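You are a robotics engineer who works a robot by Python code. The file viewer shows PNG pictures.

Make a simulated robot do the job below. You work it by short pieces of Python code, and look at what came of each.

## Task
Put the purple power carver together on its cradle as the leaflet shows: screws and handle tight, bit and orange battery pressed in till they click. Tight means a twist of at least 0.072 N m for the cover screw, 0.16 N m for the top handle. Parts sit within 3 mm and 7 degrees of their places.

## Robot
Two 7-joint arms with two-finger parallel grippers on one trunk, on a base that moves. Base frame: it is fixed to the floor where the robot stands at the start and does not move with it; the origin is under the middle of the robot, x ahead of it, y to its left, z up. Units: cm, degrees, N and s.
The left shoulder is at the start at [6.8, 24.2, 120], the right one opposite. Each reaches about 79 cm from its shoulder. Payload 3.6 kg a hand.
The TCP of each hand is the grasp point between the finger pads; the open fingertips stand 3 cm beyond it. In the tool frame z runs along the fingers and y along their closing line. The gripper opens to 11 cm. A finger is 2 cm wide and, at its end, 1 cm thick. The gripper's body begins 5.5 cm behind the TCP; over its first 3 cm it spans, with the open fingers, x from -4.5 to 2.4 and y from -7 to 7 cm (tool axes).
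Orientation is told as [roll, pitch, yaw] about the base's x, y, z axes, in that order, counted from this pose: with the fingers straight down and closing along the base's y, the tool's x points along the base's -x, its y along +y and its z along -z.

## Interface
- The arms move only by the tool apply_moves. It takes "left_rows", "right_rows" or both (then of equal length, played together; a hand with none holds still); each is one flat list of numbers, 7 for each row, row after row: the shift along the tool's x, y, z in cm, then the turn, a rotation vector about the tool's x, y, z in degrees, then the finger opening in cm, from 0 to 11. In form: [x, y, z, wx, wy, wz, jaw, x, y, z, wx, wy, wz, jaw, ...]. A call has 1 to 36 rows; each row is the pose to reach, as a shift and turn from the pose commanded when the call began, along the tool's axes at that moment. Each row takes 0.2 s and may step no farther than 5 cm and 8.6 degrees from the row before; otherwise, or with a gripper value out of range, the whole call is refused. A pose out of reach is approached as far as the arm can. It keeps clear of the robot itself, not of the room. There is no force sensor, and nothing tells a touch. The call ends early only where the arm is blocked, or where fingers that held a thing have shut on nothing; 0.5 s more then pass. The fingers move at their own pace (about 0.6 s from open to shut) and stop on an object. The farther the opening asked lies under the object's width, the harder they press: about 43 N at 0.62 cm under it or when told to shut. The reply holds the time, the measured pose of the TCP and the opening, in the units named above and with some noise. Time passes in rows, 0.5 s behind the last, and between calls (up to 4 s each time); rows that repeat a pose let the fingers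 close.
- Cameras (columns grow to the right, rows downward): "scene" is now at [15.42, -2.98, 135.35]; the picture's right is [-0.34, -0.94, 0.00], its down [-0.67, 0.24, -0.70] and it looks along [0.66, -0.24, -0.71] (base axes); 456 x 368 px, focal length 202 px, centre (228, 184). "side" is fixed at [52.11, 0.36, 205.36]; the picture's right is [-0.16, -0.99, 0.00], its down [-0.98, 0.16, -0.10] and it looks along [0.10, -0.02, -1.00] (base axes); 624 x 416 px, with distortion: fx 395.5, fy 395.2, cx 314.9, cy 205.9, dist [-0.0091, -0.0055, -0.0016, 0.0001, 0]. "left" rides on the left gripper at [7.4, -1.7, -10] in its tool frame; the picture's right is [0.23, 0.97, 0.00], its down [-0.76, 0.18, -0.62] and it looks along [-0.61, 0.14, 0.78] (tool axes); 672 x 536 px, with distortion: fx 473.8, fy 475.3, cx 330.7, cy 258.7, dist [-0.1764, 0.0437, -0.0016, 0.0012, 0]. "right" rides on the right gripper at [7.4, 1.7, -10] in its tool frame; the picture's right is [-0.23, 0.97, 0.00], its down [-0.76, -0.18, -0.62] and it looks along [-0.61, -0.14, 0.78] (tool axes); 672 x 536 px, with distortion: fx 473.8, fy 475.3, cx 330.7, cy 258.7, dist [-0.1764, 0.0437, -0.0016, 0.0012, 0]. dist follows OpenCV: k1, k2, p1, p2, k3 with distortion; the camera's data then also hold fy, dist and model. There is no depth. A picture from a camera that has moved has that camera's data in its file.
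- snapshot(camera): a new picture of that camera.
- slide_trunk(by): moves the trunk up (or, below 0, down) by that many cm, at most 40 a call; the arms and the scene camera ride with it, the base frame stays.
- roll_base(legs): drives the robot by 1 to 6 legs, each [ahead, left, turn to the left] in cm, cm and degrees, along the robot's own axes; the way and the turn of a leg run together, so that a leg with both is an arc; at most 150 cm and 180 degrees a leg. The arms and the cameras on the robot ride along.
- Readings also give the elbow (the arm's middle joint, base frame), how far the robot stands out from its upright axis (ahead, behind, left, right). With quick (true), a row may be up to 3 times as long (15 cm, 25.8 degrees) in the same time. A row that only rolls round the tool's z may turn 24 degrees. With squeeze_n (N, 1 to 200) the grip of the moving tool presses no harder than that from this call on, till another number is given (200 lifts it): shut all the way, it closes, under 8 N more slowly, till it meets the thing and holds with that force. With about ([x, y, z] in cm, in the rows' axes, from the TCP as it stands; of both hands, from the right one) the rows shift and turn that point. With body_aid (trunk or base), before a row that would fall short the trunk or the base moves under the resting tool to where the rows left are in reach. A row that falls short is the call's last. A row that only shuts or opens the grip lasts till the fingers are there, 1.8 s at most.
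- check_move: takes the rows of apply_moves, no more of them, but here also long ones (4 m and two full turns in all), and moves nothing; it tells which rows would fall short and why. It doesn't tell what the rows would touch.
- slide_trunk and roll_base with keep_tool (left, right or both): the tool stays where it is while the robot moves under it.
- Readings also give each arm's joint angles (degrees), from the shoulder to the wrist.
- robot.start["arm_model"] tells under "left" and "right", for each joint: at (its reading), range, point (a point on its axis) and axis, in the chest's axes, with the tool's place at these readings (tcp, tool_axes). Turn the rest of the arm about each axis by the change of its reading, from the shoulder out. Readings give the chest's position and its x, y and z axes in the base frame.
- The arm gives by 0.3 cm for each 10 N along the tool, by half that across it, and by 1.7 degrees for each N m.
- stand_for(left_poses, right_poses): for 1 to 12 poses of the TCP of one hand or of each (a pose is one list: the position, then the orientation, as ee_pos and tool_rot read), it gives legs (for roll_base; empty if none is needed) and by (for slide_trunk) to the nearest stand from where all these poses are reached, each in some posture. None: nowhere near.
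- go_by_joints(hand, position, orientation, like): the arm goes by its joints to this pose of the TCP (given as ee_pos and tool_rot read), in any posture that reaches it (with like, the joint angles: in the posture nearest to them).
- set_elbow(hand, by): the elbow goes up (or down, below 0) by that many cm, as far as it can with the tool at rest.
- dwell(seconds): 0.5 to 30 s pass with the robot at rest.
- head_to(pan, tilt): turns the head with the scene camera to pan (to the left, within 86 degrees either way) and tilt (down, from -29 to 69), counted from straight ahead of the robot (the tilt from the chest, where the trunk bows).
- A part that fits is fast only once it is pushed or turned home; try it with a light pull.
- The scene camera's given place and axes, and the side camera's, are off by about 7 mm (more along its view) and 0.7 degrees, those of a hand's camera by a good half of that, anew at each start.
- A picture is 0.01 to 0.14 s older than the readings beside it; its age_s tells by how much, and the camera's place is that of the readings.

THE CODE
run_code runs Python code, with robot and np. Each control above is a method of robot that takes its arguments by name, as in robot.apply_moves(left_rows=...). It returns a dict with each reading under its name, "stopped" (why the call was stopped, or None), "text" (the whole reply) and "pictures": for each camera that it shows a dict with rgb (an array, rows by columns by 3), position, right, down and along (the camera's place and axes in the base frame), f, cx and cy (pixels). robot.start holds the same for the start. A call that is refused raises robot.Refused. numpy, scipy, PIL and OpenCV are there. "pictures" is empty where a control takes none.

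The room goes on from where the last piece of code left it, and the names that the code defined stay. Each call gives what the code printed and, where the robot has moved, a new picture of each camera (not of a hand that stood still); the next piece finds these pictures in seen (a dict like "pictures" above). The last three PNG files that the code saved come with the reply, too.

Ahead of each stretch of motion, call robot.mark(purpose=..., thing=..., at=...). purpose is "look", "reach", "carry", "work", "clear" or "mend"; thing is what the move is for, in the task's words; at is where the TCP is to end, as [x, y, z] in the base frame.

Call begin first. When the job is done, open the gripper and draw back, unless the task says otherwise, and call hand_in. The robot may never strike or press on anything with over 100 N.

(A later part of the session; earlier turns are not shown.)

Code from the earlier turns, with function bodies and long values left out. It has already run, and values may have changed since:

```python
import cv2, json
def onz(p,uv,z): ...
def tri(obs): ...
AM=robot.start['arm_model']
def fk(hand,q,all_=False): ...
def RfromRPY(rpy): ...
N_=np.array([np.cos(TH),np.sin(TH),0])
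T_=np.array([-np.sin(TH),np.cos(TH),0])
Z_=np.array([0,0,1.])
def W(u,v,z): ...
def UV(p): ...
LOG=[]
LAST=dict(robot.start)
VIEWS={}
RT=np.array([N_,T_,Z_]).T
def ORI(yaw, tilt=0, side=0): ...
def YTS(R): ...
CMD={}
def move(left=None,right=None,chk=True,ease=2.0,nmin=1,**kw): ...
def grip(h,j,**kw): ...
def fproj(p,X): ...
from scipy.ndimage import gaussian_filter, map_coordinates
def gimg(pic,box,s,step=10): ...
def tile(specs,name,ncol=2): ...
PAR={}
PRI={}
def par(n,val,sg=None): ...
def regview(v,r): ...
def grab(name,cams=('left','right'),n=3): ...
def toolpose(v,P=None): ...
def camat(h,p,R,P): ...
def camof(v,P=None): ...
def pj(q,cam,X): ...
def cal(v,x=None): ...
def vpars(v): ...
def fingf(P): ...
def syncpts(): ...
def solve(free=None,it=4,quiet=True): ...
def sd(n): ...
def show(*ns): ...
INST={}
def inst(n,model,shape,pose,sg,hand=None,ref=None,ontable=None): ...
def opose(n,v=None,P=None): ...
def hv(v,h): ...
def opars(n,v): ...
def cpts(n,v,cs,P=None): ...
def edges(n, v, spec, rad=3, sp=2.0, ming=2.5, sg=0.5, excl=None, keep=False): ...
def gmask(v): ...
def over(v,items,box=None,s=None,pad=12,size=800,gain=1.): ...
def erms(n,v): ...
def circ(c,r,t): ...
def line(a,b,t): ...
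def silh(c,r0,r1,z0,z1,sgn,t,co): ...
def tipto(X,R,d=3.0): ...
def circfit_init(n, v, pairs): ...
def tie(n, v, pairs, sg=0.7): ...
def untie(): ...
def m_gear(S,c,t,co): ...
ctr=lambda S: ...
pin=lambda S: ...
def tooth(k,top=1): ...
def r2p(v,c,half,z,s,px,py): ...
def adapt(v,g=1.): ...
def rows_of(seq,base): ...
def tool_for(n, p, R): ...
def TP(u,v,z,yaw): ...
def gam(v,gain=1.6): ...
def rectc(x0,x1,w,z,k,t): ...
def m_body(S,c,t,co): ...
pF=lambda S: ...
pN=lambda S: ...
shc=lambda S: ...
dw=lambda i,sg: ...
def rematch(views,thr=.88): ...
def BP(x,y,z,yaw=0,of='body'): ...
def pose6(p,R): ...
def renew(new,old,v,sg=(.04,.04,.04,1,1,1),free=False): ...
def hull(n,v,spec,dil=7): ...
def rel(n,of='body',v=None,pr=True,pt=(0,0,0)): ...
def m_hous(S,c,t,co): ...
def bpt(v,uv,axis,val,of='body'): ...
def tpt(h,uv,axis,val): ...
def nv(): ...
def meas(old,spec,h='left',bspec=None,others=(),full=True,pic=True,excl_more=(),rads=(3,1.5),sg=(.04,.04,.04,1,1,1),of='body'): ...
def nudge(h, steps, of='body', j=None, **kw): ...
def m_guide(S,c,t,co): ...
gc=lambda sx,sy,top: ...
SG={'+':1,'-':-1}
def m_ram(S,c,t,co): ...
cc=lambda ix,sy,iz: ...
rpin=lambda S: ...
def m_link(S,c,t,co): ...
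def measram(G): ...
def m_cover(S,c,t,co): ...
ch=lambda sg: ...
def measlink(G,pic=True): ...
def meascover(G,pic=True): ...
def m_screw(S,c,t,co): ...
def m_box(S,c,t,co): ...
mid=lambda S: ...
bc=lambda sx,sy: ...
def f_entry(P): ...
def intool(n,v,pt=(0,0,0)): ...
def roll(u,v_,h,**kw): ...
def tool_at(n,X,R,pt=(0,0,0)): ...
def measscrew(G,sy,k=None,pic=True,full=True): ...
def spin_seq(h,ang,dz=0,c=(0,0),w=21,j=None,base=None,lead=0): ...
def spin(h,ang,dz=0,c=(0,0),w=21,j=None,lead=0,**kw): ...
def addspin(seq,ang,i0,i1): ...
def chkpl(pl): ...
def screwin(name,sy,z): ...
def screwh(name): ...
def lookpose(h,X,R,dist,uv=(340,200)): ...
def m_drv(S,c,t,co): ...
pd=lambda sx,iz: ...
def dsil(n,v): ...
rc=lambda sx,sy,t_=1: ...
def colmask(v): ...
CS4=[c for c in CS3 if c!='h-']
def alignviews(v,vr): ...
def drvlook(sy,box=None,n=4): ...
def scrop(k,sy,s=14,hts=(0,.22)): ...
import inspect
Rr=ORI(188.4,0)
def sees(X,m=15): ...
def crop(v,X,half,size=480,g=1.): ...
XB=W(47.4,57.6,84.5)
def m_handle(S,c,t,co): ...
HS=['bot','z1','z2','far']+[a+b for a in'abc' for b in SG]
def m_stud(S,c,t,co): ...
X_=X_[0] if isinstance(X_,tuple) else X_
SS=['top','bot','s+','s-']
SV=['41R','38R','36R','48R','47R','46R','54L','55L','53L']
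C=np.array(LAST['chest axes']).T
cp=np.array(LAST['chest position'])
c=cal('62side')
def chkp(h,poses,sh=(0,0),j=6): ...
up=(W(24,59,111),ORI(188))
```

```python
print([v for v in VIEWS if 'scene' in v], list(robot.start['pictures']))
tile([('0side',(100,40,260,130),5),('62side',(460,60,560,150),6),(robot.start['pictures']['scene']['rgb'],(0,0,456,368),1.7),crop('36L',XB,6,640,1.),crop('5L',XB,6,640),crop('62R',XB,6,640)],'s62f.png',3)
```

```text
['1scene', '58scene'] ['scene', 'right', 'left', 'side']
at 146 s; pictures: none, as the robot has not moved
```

View /workdir/runs/start0/s62f.png

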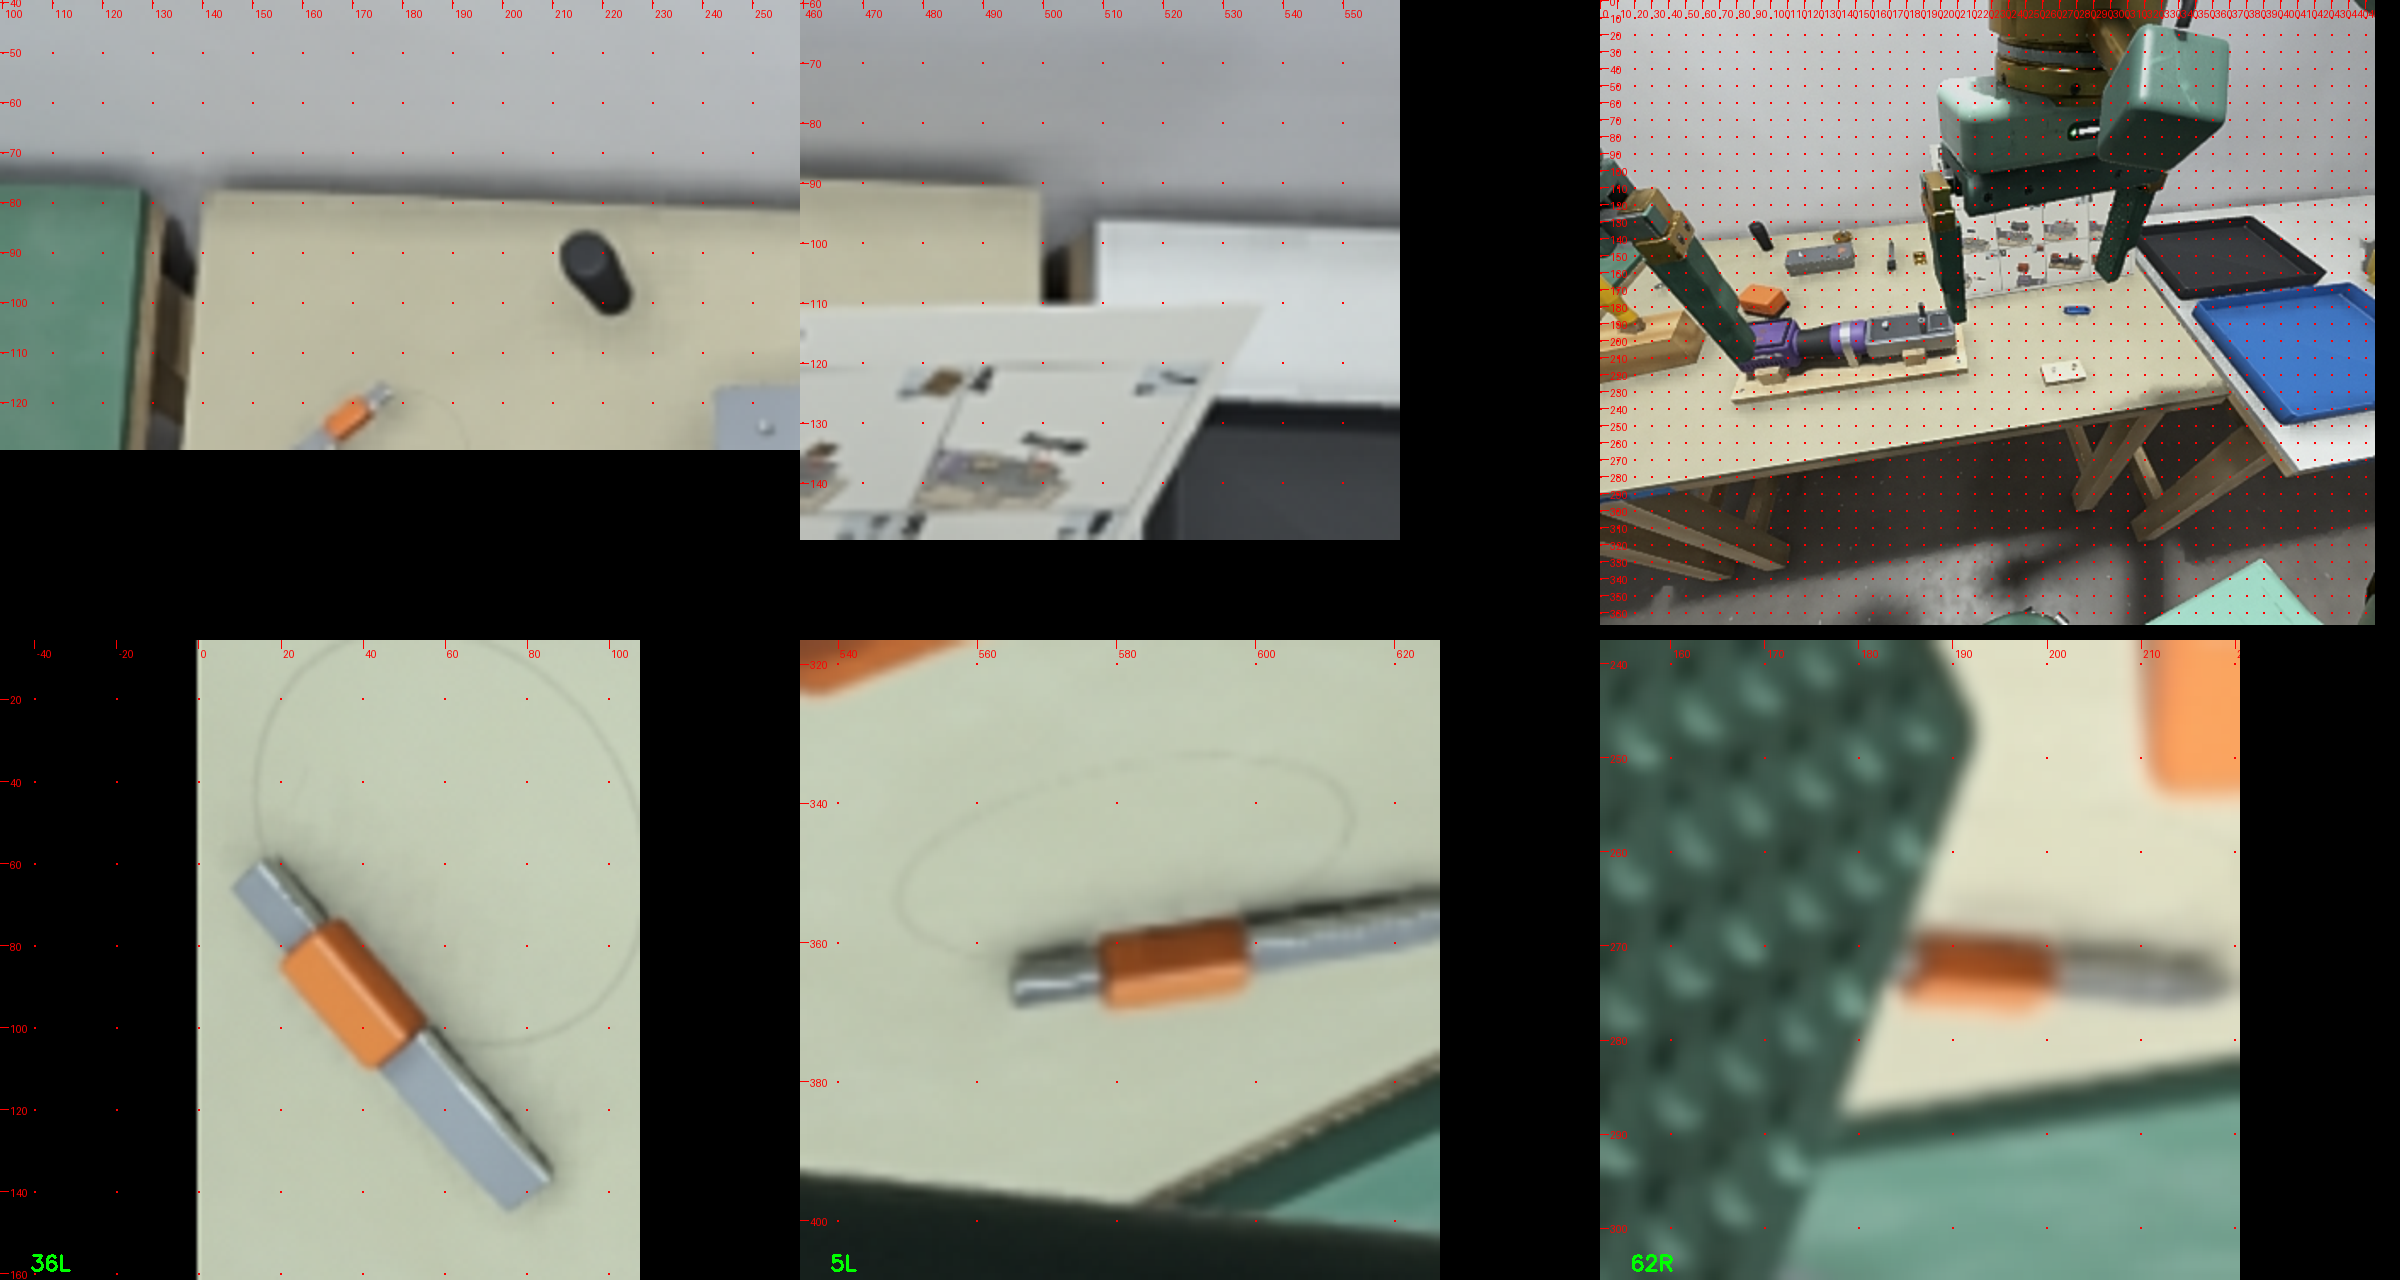

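```python
def wallimg(v,uw,v0=-50,v1=80,z0=70,z1=135,s=5):
    vv,zz=np.meshgrid(np.linspace(v1,v0,int((v1-v0)*s)),np.linspace(z1,z0,int((z1-z0)*s)))
    X=W(uw,0,0)+vv.reshape(-1,1)*T_+zz.reshape(-1,1)*Z_;c=cal(v);u=fproj(c,X).astype(np.float32).reshape(vv.shape+(2,))
    d=(X-c['position']);ok=((d@c['along'])/np.linalg.norm(d,axis=1)>.55).reshape(vv.shape)
    g=VIEWS[v]['rgb'].astype(np.float32).mean(2);im=cv2.remap(g,u[...,0],u[...,1],cv2.INTER_LINEAR)*ok
    hp=gaussian_filter(im,2)-gaussian_filter(im,14)
    o=np.clip(128+hp*40,0,255).astype(np.uint8);o=np.stack([o]*3,2).copy();cv2.putText(o,v,(10,20),0,.7,(0,255,0),2);return o
sw=sees(W(63,25,95));print([(a,b) for a,b,c in sw])
tile([wallimg(v,63) for v in ['0side','62side','1scene','58scene','1L','2L']+[a for a,b,c in sw if a[-1] in 'LR'][:3]],'s62g.png',3)
```

```text
[('0side', np.float64(114.3)), ('1L', np.float64(57.1)), ('1scene', np.float64(53.0)), ('2L', np.float64(26.4)), ('58side', np.float64(114.3)), ('62side', np.float64(114.3))]
at 146 s; pictures: s62g.png
```

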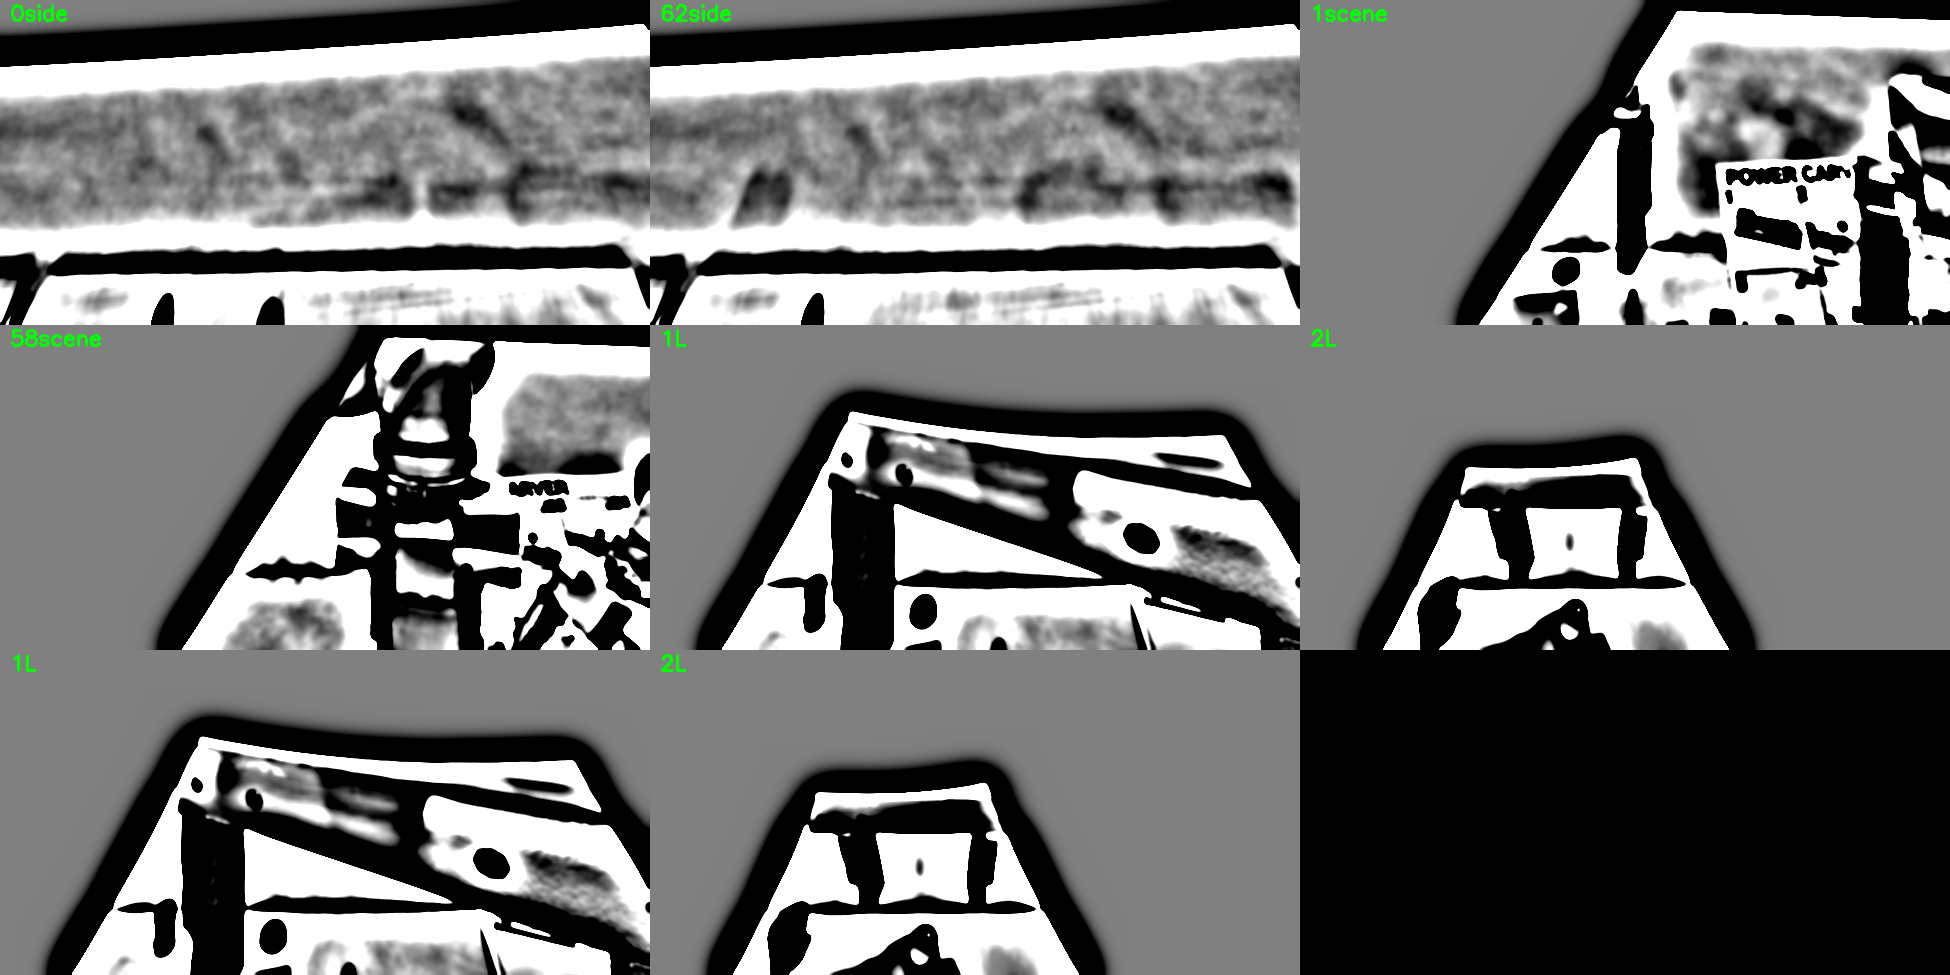

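```python
def ringov(v,p,R,zs,rs,half=16,size=620,ctrz=-14):
    c=cal(v);X=p+R[:,2]*ctrz;u=fproj(c,X)[0];d=(X-np.array(c['position']))@np.array(c['along']);h=int(half*VIEWS[v]['f']/d)
    box=(int(u[0])-h,int(u[1])-h,int(u[0])+h,int(u[1])+h);s=size/2/h;im=np.array(gimg(VIEWS[v]['rgb'],box,s,1000))
    for z,r_ in zip(zs,rs):
        P_=fproj(c,circ((0,0,z),r_,np.linspace(0,1,80))@R.T+p);cv2.polylines(im,[np.round(((P_-box[:2]+.5)*s-.5)*16).astype(np.int32)],False,(255,0,0),1,cv2.LINE_AA,4)
    return im
tile([ringov('62side',*toolpose('61L'),[-10,-13.5,-19],[5,5,5]),ringov('58side',*toolpose('58L'),[-10,-13.5,-19],[5,5,5]),ringov('58scene',*toolpose('58L'),[-10,-13.5,-19],[5,5,5]),ringov('62side',*toolpose('62R'),[-10,-13.5,-19],[5,5,5]),ringov('58scene',*toolpose('58R'),[-10,-13.5,-19],[5,5,5])],'s62h.png',3)
print([(round(r['t']),np.round(UV(r['left_ee_pos']),1),np.round(YTS(RfromRPY(r['left_tool_rot'])))) for r in LOG if 'left_ee_pos' in r and UV(r['left_ee_pos'])[0]>48])
```

```text
[(7, array([ 50. ,  23.4, 101. ]), array([ 0., 15.,  0.])), (9, array([55.5, 25.2, 90. ]), array([-12.,  15.,  -0.])), (10, array([56.3, 24.5, 87.2]), array([-13.,  15.,   0.])), (11, array([56.3, 24.7, 87.2]), array([-13.,  15.,   0.]))]
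at 146 s; pictures: s62h.png
```

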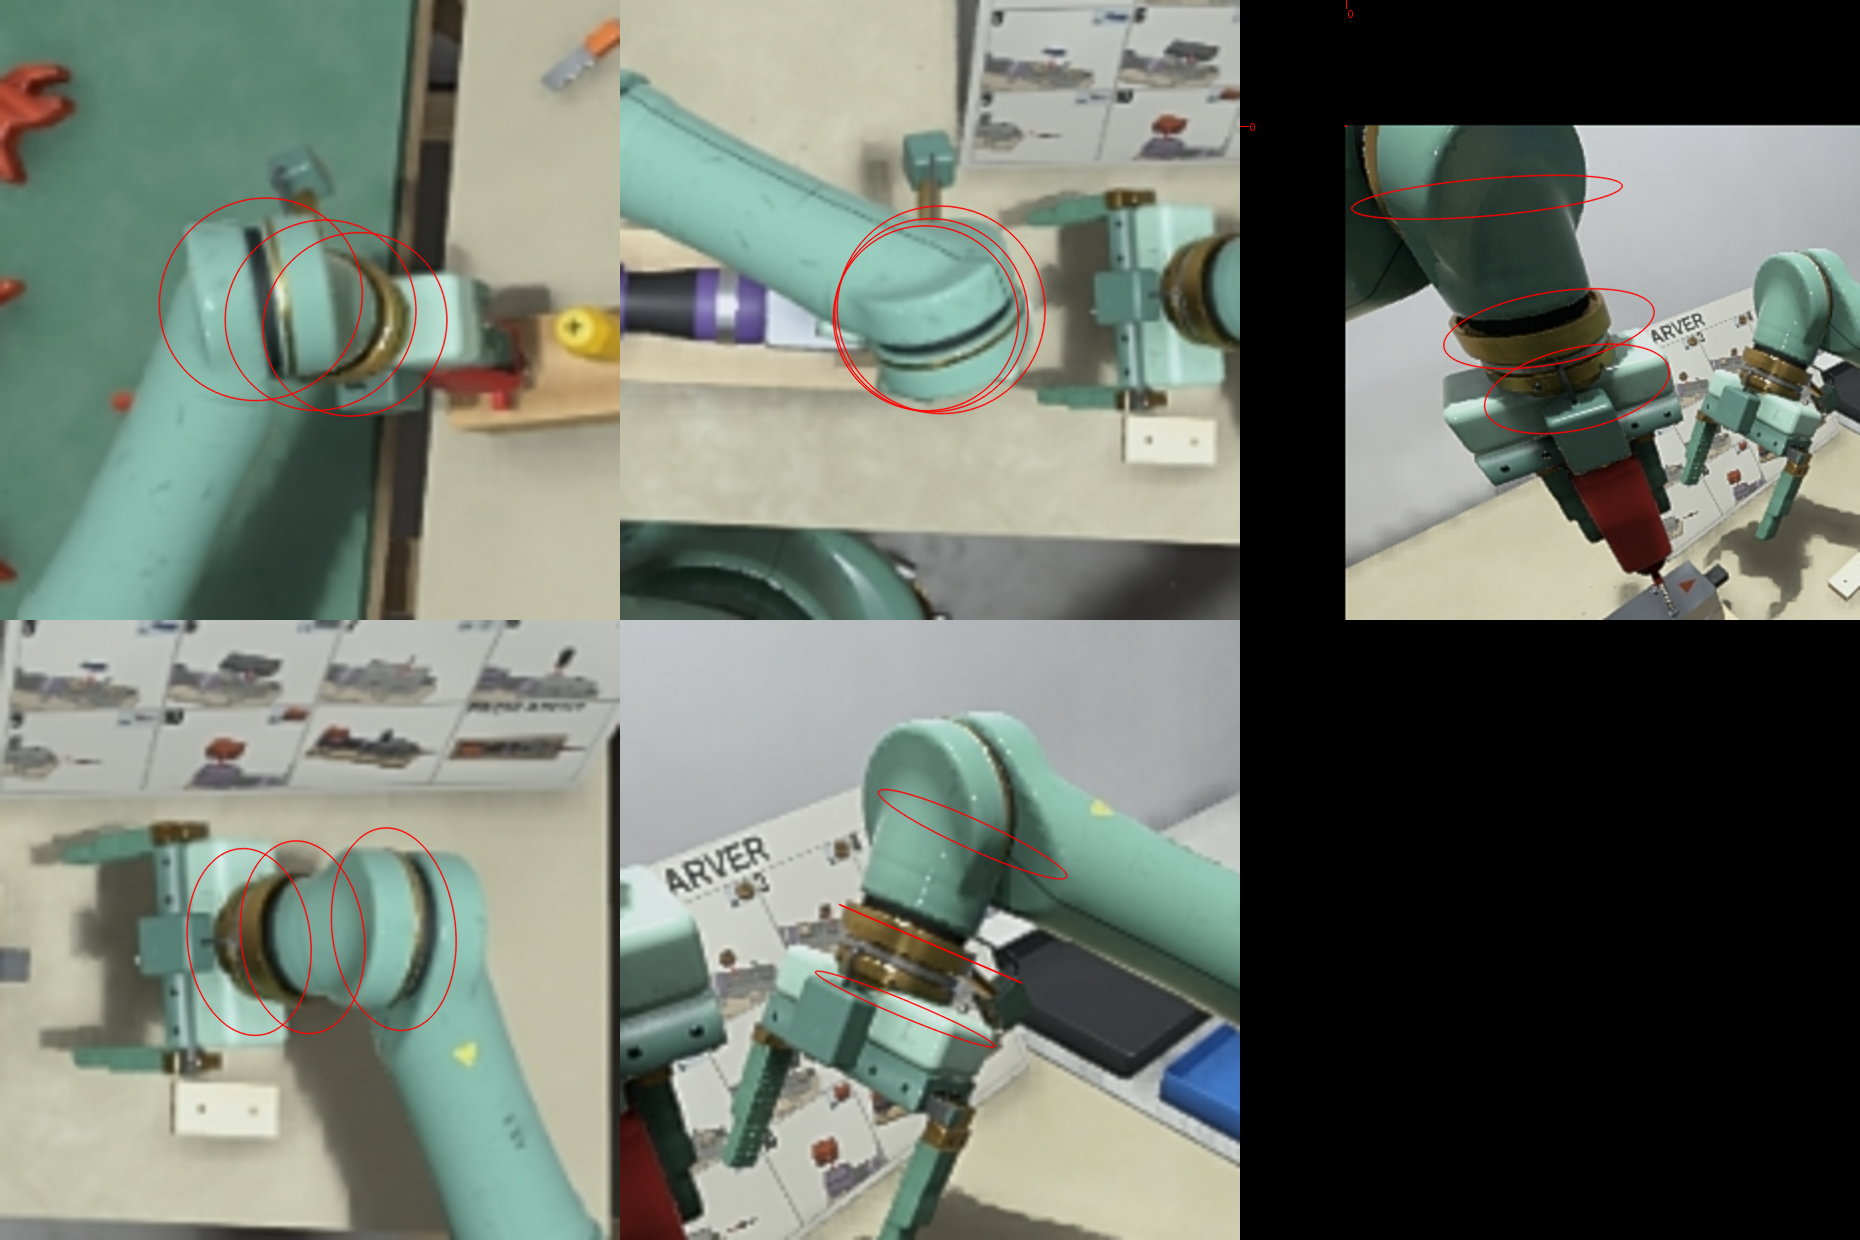

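```python
for r in LOG:
    if 'left_ee_pos' in r and UV(r['left_ee_pos'])[0]>33: print(round(r['t']),np.round(UV(r['left_ee_pos']),1),np.round(YTS(RfromRPY(r['left_tool_rot']))),np.round(UV(r['left_elbow']),1),r['left_joint angles'],np.round(UV(r['robot x, y, heading'])[:2],1))
ps=robot.start['pictures']['scene']
for uv in[(80,341),(107,334),(283,300),(322,318)]: print(uv,np.round(UV(onz(ps,uv,0)),1))
c=cal('62side')
for uv in[(354,312),(340,290),(268,295),(345,332)]: print('base rim',np.round(UV(onz(c,uv,25)),1))
print(LAST['stands out'])
for uv in[(250,300),(280,300),(215,318),(190,292),(325,325)]: print('chest rim',np.round(UV(onz(c,uv,115)),1))
tile([(ps['rgb'],(0,250,228,368),4),('62side',(110,240,400,416),3)],'s62i.png')
```

```text
7 [ 50.   23.4 101. ] [ 0. 15.  0.] [ 32.1  49.1 121.4] [102.2, 50.6, -97.6, 95.7, -131.2, 96.9, -138.4] [-13.2  18.8]
9 [55.5 25.2 90. ] [-12.  15.  -0.] [ 32.7  47.3 115.5] [88.3, 47.1, -97.0, 76.8, -125.8, 76.0, -154.3] [-13.2  18.8]
10 [56.3 24.5 87.2] [-13.  15.   0.] [ 32.5  45.6 114.5] [85.3, 43.8, -96.8, 71.0, -124.6, 72.7, -156.1] [-13.2  18.8]
11 [56.3 24.7 87.2] [-13.  15.   0.] [ 32.6  45.6 114.1] [85.3, 43.7, -96.8, 70.8, -124.4, 72.7, -156.3] [-13.2  18.8]
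26 [44.6  8.1 90.8] [ 94. -30.  -0.] [ 30.5  43.2 106.8] [64.6, 36.3, -63.0, 87.0, -128.4, 77.4, -41.8] [-13.2  18.8]
27 [44.4  6.1 87.7] [ 95. -30.   0.] [ 30.   41.  105.1] [62.7, 32.0, -64.0, 82.0, -130.1, 73.8, -40.8] [-13.2  18.8]
28 [44.4  6.1 87.7] [ 95. -30.   0.] [ 30.1  41.  105.2] [62.7, 32.0, -64.0, 81.9, -130.1, 73.9, -40.9] [-13.2  18.8]
38 [42.8 11.8 90.7] [ 3. -0. -0.] [ 34.   38.7 116.7] [91.9, 30.7, -100.1, 82.9, -120.3, 91.0, -126.8] [-13.2  18.8]
40 [42.8 11.7 87.5] [ 2. -0.  0.] [ 33.5  37.7 114.7] [88.5, 29.0, -101.0, 79.9, -121.2, 87.8, -126.6] [-13.2  18.8]
41 [42.7 11.7 87.3] [2. 0. 0.] [ 33.8  37.8 115. ] [88.4, 29.4, -100.9, 80.4, -121.3, 87.5, -126.3] [-13.2  18.8]
53 [46.6 27.6 92.9] [95. -0.  0.] [ 30.7  51.6 115.7] [84.3, 55.3, -86.1, 93.3, -128.9, 100.3, -53.4] [-13.2  18.8]
54 [46.6 27.6 92.9] [95. -0. -0.] [ 30.7  51.6 115.7] [84.4, 55.3, -86.1, 93.4, -128.9, 100.3, -53.3] [-13.2  18.8]
57 [46.6 27.5 92.9] [95. -0. -0.] [ 30.7  51.6 115.7] [84.4, 55.4, -86.1, 93.4, -128.9, 100.4, -53.3] [-13.2  18.8]
59 [46.6 27.6 92.9] [95. -0.  0.] [ 30.7  51.6 115.7] [84.4, 55.4, -86.1, 93.4, -128.9, 100.4, -53.3] [-13.2  18.8]
60 [46.6 27.6 92.9] [95. -0.  0.] [ 30.7  51.6 115.7] [84.4, 55.4, -86.1, 93.4, -128.9, 100.4, -53.3] [-13.2  18.8]
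60 [46.6 27.6 92.9] [95. -0.  0.] [ 30.7  51.6 115.7] [84.4, 55.4, -86.1, 93.4, -128.9, 100.4, -53.3] [-13.2  18.8]
61 [46.6 27.6 92.9] [95. -0.  0.] [ 30.7  51.6 115.7] [84.4, 55.4, -86.1, 93.4, -128.9, 100.4, -53.3] [-13.2  18.8]
62 [46.6 27.6 92.9] [95. -0.  0.] [ 30.7  51.6 115.7] [84.4, 55.4, -86.1, 93.4, -128.9, 100.4, -53.3] [-13.2  18.8]
66 [46.8 27.6 87.7] [95. -0.  0.] [ 30.7  50.9 113.4] [78.3, 53.1, -86.3, 88.9, -129.3, 93.3, -52.0] [-13.2  18.8]
67 [46.8 27.6 87.7] [95.  0.  0.] [ 30.7  50.9 113.4] [78.4, 53.1, -86.3, 88.8, -129.3, 93.3, -52.1] [-13.2  18.8]
(80, 341) [ 4.2 75.5  0. ]
(107, 334) [ 5.2 62.   0. ]
(283, 300) [  6.6 -38.1   0. ]
(322, 318) [ -5.6 -56.9   0. ]
base rim [-18.4  -7.7  25. ]
base rim [-8.9 -1.1 25. ]
base rim [-12.6  31.1  25. ]
base rim [-27.3  -4.   25. ]
[56.8, 31.3, 62.9, 45.7]
chest rim [ -1.7  24.9 115. ]
chest rim [ -1.4  18.2 115. ]
chest rim [ -6.1  32.5 115. ]
chest rim [ -0.6  38.5 115. ]
chest rim [ -6.5   7.9 115. ]
at 146 s; pictures: s62i.png
```

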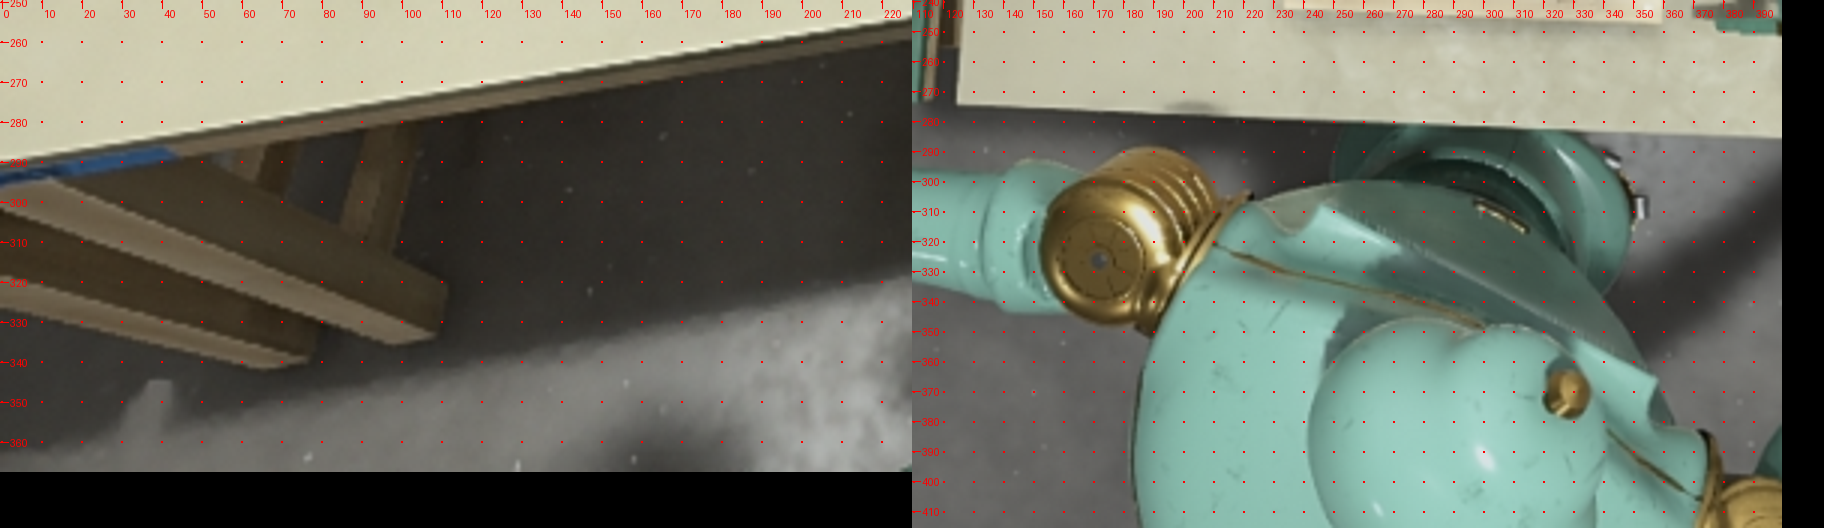

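```python
robot.mark(purpose='clear',thing='power driver in its rack',at=[float(x) for x in W(27,60,111.5)])
r=grip('left',7.2,quiet=True)
p0=CMD['left'][0]
r=move(left=[dict(p=p0+Z_*7.3+Rr[:,0]*2.5,v=3.2,b=1),dict(p=W(27,60,111.5),R=ORI(183,0))])
robot.mark(purpose='reach',thing='top handle',at=[float(x) for x in W(55.6,42.35,90.6)])
r=roll(-15.65,28.1,-35.7,keep_tool='right')
```

```text
check 6 rows: every row is in reach
t 148.2 stopped None chest z 120.25
  NOTE left joints allow a turn about the tool's z of [160.0, -210.0]
  left uvz [ 26.83  60.18 111.48] yts [-176.95   -0.09   -0.03] err [-0.17  0.18 -0.02] rerr [ 0.04 -0.09  0.05] w 7.19 q [95.8, 108.1, -69.1, 107.3, -136.2, 138.1, -24.6] elbow [  0.69  69.13 121.24]
leg [ 1.8 10.4  0. ]
None [29.01, 22.62, -35.9] [-15.78  27.87]
t 151.1 stopped None chest z 120.08
  left uvz [ 32.72  68.5  111.5 ] yts [-177.08   -0.15   -0.11] err [0. 0. 0.] rerr [0. 0. 0.] w 7.19 q [95.9, 108.2, -69.2, 107.5, -136.2, 138.0, -24.5] elbow [  6.66  77.37 121.35]
  right uvz [ 17.1   -7.3  104.73] yts [94.75 35.82  0.13] err [0. 0. 0.] rerr [0. 0. 0.] w 10.78 q [74.4, 47.5, -57.3, 99.8, -107.8, 116.2, 74.3] elbow [ -8.82 -25.8  112.48]
at 151 s; pictures: scene, left, side
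```

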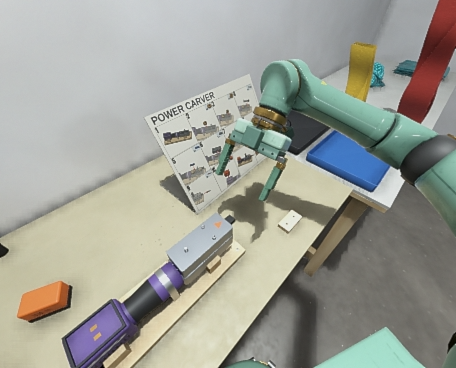

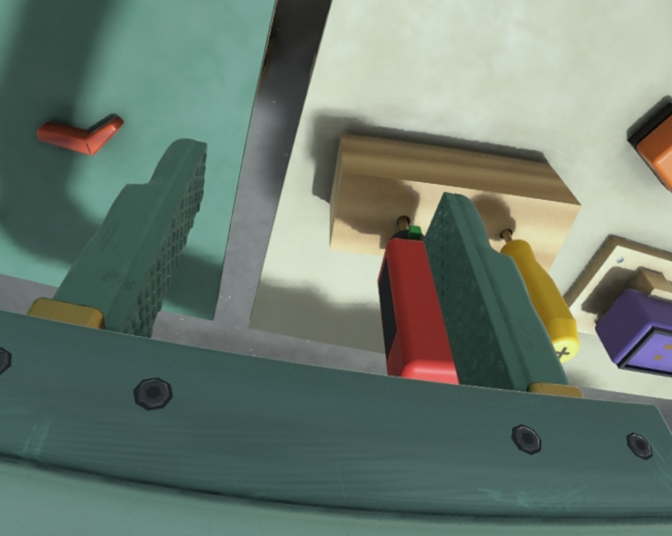

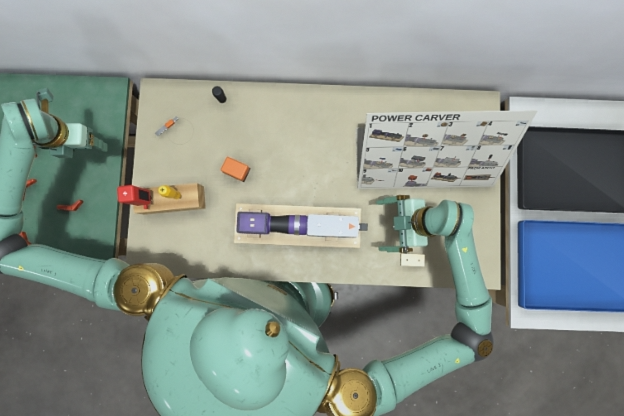

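```python
k=nv();grab(k,('left','right','scene'),n=4);print(k)
ph=opose('handle')[0];Rh=ORI(14,0)
r=move(left=[dict(p=W(45,54,105),R=ORI(85),b=5,w=8.2),dict(p=W(53.2,44.2,98),R=ORI(28),b=3,w=8.2),dict(p=ph+Z_*10.8,R=Rh,j=6,v=2.5)])
k=nv();grab(k,('left',),n=4);print(k)
```

```text
63
check 23 rows: every row is in reach
t 156.5 stopped None chest z 120.32
  NOTE left joints allow a turn about the tool's z of [10.0, -350.0]
  left uvz [55.63 42.43 94.74] yts [14.24  0.05  0.05] err [ 0.02  0.08 -0.06] rerr [ 0.06 -0.04  0.24] w 5.87 q [87.4, 46.9, -83.2, 56.4, -127.7, 103.3, -164.2] elbow [ 30.05  55.92 116.31]
64
at 157 s; pictures: scene, left, side
```

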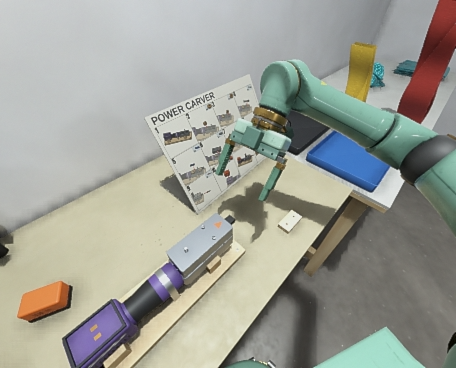

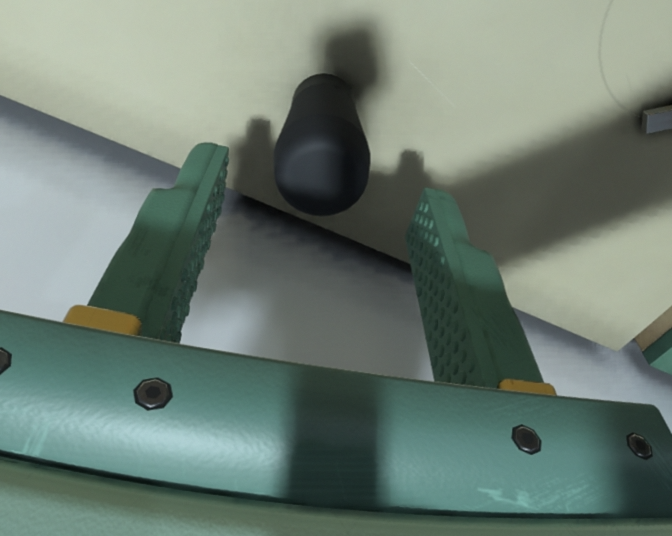

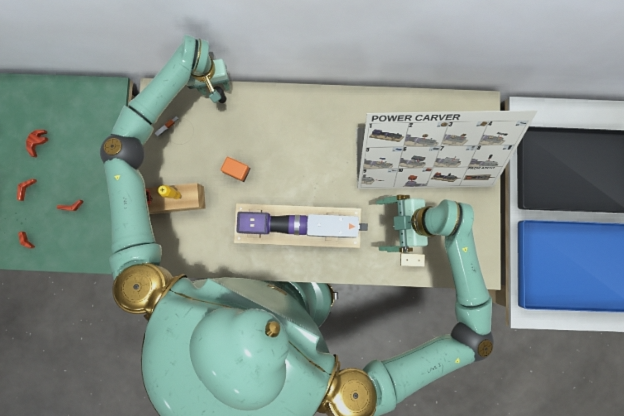

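```python
def m_handle(S,c,t,co):
    r0,z1,r1,z2,r2,z3,r3,H=S
    a=np.arctan2(co[1],co[0])/2/np.pi
    if c=='bot': return circ((0,0,0),r0,a+(t-.5)*.42)
    if c=='z1': return circ((0,0,z1),r0,a+(t-.5)*.4)
    if c=='z2': return circ((0,0,z2),r1,a+(t-.5)*.4)
    if c=='far':
        # outline of a rounded top edge (torus of radius f)
        f=r3;th=2*np.pi*(a+.5+(t-.5)*.46);e=np.stack([np.cos(th),np.sin(th),0*th],1);C=e*(r2-f)+[0,0,H-f];d=co-C
        de=(d*e).sum(1);ph_=np.arctan2(d[:,2],de)-np.arccos(np.clip(f/np.hypot(de,d[:,2]),-1,1))
        return C+f*(e*np.cos(ph_)[:,None]+np.outer(np.sin(ph_),[0,0,1]))
    if c[0]=='a': return silh((0,0),r0,r0,0,z1,SG[c[1]],t,co)
    if c[0]=='b': return silh((0,0),r0,r1,z1,z2,SG[c[1]],t,co)
    if c[0]=='c': return silh((0,0),r1,r2,z2,H-r3,SG[c[1]],t,co)
INST['handle']=(m_handle,)+INST['handle'][1:];PAR['s_handle'][6]=.4;PRI['s_handle'][0][6]=.4
HS2=['bot','far']+[a+b for a in'abc' for b in SG]
for rad in(4,2.5,1.5):
    for v in('2L','1L'): edges('handle',v,HS,rad=min(rad,2),ming=1.)
    edges('handle','64L',HS2,rad=rad,ming=1.)
    solve(['o_handle','s_handle','dv_64L'])
show('o_handle','s_handle','dv_64L');print(intool('handle','64L'),intool('handle','64L',(0,0,6)))
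tile([over(v,['handle'],size=600,gain=1.8) for v in('2L','1L','64L')],'s64.png',3)
```

```text
o_handle [55.607 42.353 84.001  0.     0.     0.   ] sd [0.009 0.01  0.009 0.    0.    0.   ]
s_handle [1.378 1.352 1.662 5.119 1.592 6.2   0.73  7.062] sd [0.005 0.013 0.005 0.032 0.008 1.    0.074 0.039]
dv_64L [ 0.049 -0.018 -0.096 -0.001 -0.056  0.   ] sd [0.014 0.009 0.023 0.037 0.046 0.05 ]
[ 0.11 -0.06 10.65] [ 0.09 -0.05  4.65]
at 157 s; pictures: s64.png
```

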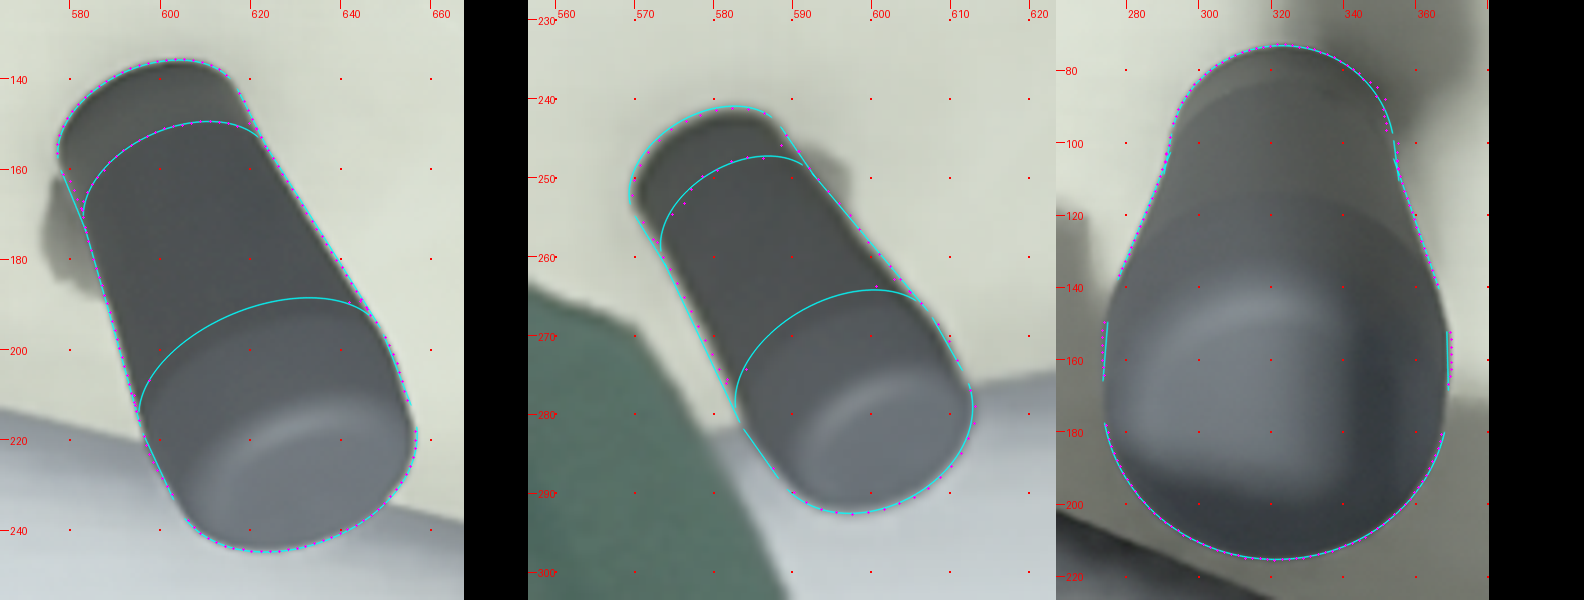

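```python
adapt('64L',.8);ph=opose('handle')[0]
r=move(left=[dict(p=ph+Z_*6.2,R=Rh,j=4.8,v=1.8)])
r=grip('left',0,squeeze_n=18)
k=nv();grab(k,('left',),n=4);print(k)
def meash(old,v,vr=None,sg=(.15,.15,.1,1e-5,2,2),name=None,spec=None,specr=None,free=False):
    n=name or 'handle@'+v[:-1];renew(n,old,v,sg,free)
    for rad in(4,2.5,1.5):
        edges(n,v,spec or HS2,rad=rad,ming=1.)
        if vr: edges(n,vr,specr or HS2,rad=min(rad,2.5),ming=1.)
        solve(['o_'+n])
    a=intool(n,v);b=intool(n,v,(0,0,5.3));print(n,'bottom in tool',np.round(a,3),'belly',np.round(b,3),'tilt',np.round(np.degrees((a-b)[:2]/5.3),2));return n
Hn=meash('handle',k+'L');INST[Hn]=INST[Hn][:2]+('left',k+'L')
tile([over(k+'L',[Hn],size=600,gain=1.8)],'s65.png')
```

```text
check 5 rows: every row is in reach
t 158.0 stopped None chest z 120.32
  NOTE left joints allow a turn about the tool's z of [10.0, -350.0]
  left uvz [55.62 42.33 90.18] yts [14.24 -0.21  0.08] err [ 0.01 -0.03 -0.03] rerr [0.02 0.22 0.24] w 4.89 q [82.4, 44.7, -82.3, 52.6, -126.3, 97.4, -163.2] elbow [ 30.01  54.94 114.03]
t 159.3 stopped None chest z 120.31
  NOTE left joints allow a turn about the tool's z of [10.0, -350.0]
  left uvz [55.66 42.46 90.21] yts [13.8  -0.28  0.17] err [0.05 0.11 0.01] rerr [ 0.1   0.31 -0.2 ] w 3.29 q [82.5, 44.7, -82.4, 52.3, -126.2, 97.5, -163.9] elbow [ 30.01  54.94 114.03]
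65
handle@65 bottom in tool [ 0.1  -0.02  6.16] belly [ 0.09 -0.    0.86] tilt [ 0.18 -0.14]
at 159 s; pictures: scene, left, side, s65.png
```

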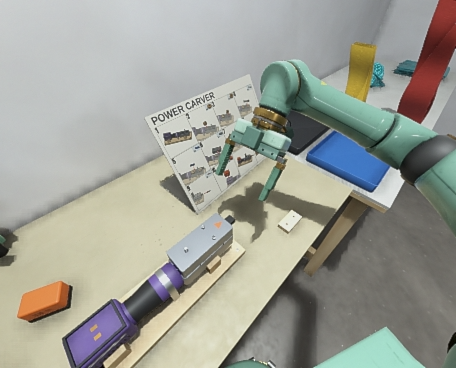

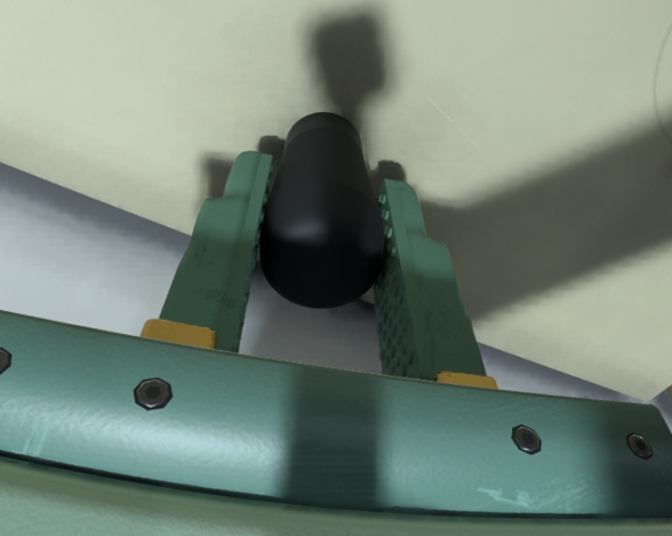

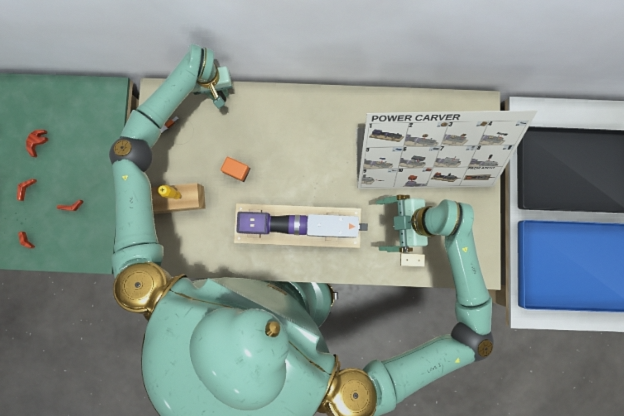

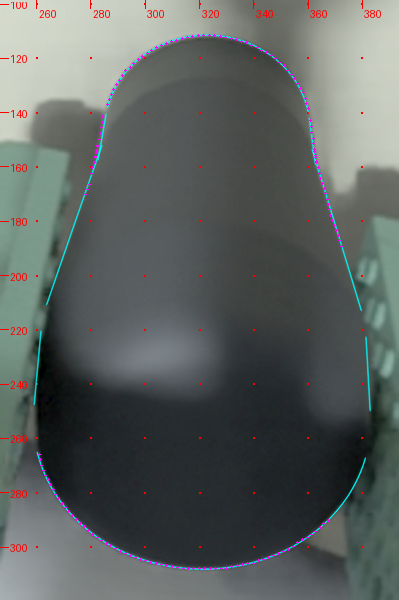

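```python
ST=opose('stud')[0];Rs=ORI(272,0);ps_=tool_at(Hn,ST+Z_*.7,Rs);p0=CMD['left'][0]
robot.mark(purpose='carry',thing='top handle',at=[float(x) for x in ps_-Z_*1.2])
wp=[dict(p=p0+Z_*3-N_*.6,v=1.8,b=2),dict(p=W(45,34.5,100),R=ORI(85),w=8.3,b=5),dict(p=W(30,22,104),R=ORI(180),w=8.3,b=5),dict(p=ps_+Z_*1.2,R=Rs,w=8.3,b=.8),dict(p=ps_,v=1)]
r=move(left=wp)
k=nv();grab(k,n=4);print(k)
def alignviews2(v,vr):
    rematch([vr])
    for rad in(3,2,1.3):
        for w_ in(v,vr):
            dk=cv2.dilate((VIEWS[w_]['rgb'].max(2)<0).astype(np.uint8),np.ones((3,3)))>0
            edges('coverS',w_,CS4,rad=rad,excl=colmask(w_)|hmask(w_))
        solve(['dv_'+v,'dv_'+vr])
def hmask(v,n=None):
    n=n or Hn;p,R=opose(n,v);t=np.linspace(0,1,40);P_=fproj(cal(v),np.vstack([circ((0,0,z),r_,t) for z,r_ in((-.2,1.6),(5.2,1.9),(7.2,1.8))])@R.T+p)
    m=np.zeros(VIEWS[v]['rgb'].shape[:2],np.uint8);cv2.fillConvexPoly(m,cv2.convexHull(np.round(P_).astype(np.int32)),1);return m>0
alignviews2(k+'L',k+'R');print(PAR['dv_'+k+'L'],PAR['dv_'+k+'R'])
HSR=['bot','a+','a-','b+','b-']
Hn=meash(Hn,k+'L',k+'R',specr=HSR);print('bottom-stud',RT.T@(opose(Hn,k+'L')[0]-ST))
tile([over(k+'L',[Hn,'coverS'],size=900,gain=1.5),over(k+'R',[Hn,'coverS',('stud',SS)],size=900,gain=1.5)],'s66.png')
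```

```text
check 36 rows: every row is in reach
t 166.9 stopped None chest z 120.27
  NOTE left joints allow a turn about the tool's z of [360.0, -20.0]
  left uvz [ 16.9   10.   102.84] yts [-87.91   0.11   0.03] err [ 0.15 -0.06 -0.08] rerr [-0.11 -0.03  0.09] w 3.26 q [85.2, 7.6, -74.6, 107.8, -148.8, 135.5, 163.2] elbow [ 28.63  35.02 113.79]
66
tab0 ['66R'] tab1 ['66R'] tab2 ['66R'] tab4 ['66R'] tab5 ['66R'] tab6 ['66R'] tab7 ['66R'] 
[-0.07 -0.08 -0.03 -0.03  0.02  0.02] [-0.02  0.06 -0.   -0.04 -0.    0.04]
handle@66 bottom in tool [ 0.12 -0.01  6.16] belly [0.09 0.   0.86] tilt [ 0.24 -0.14]
bottom-stud [ 0.1  -0.15  0.58]
at 167 s; pictures: scene, left, side, s66.png
```

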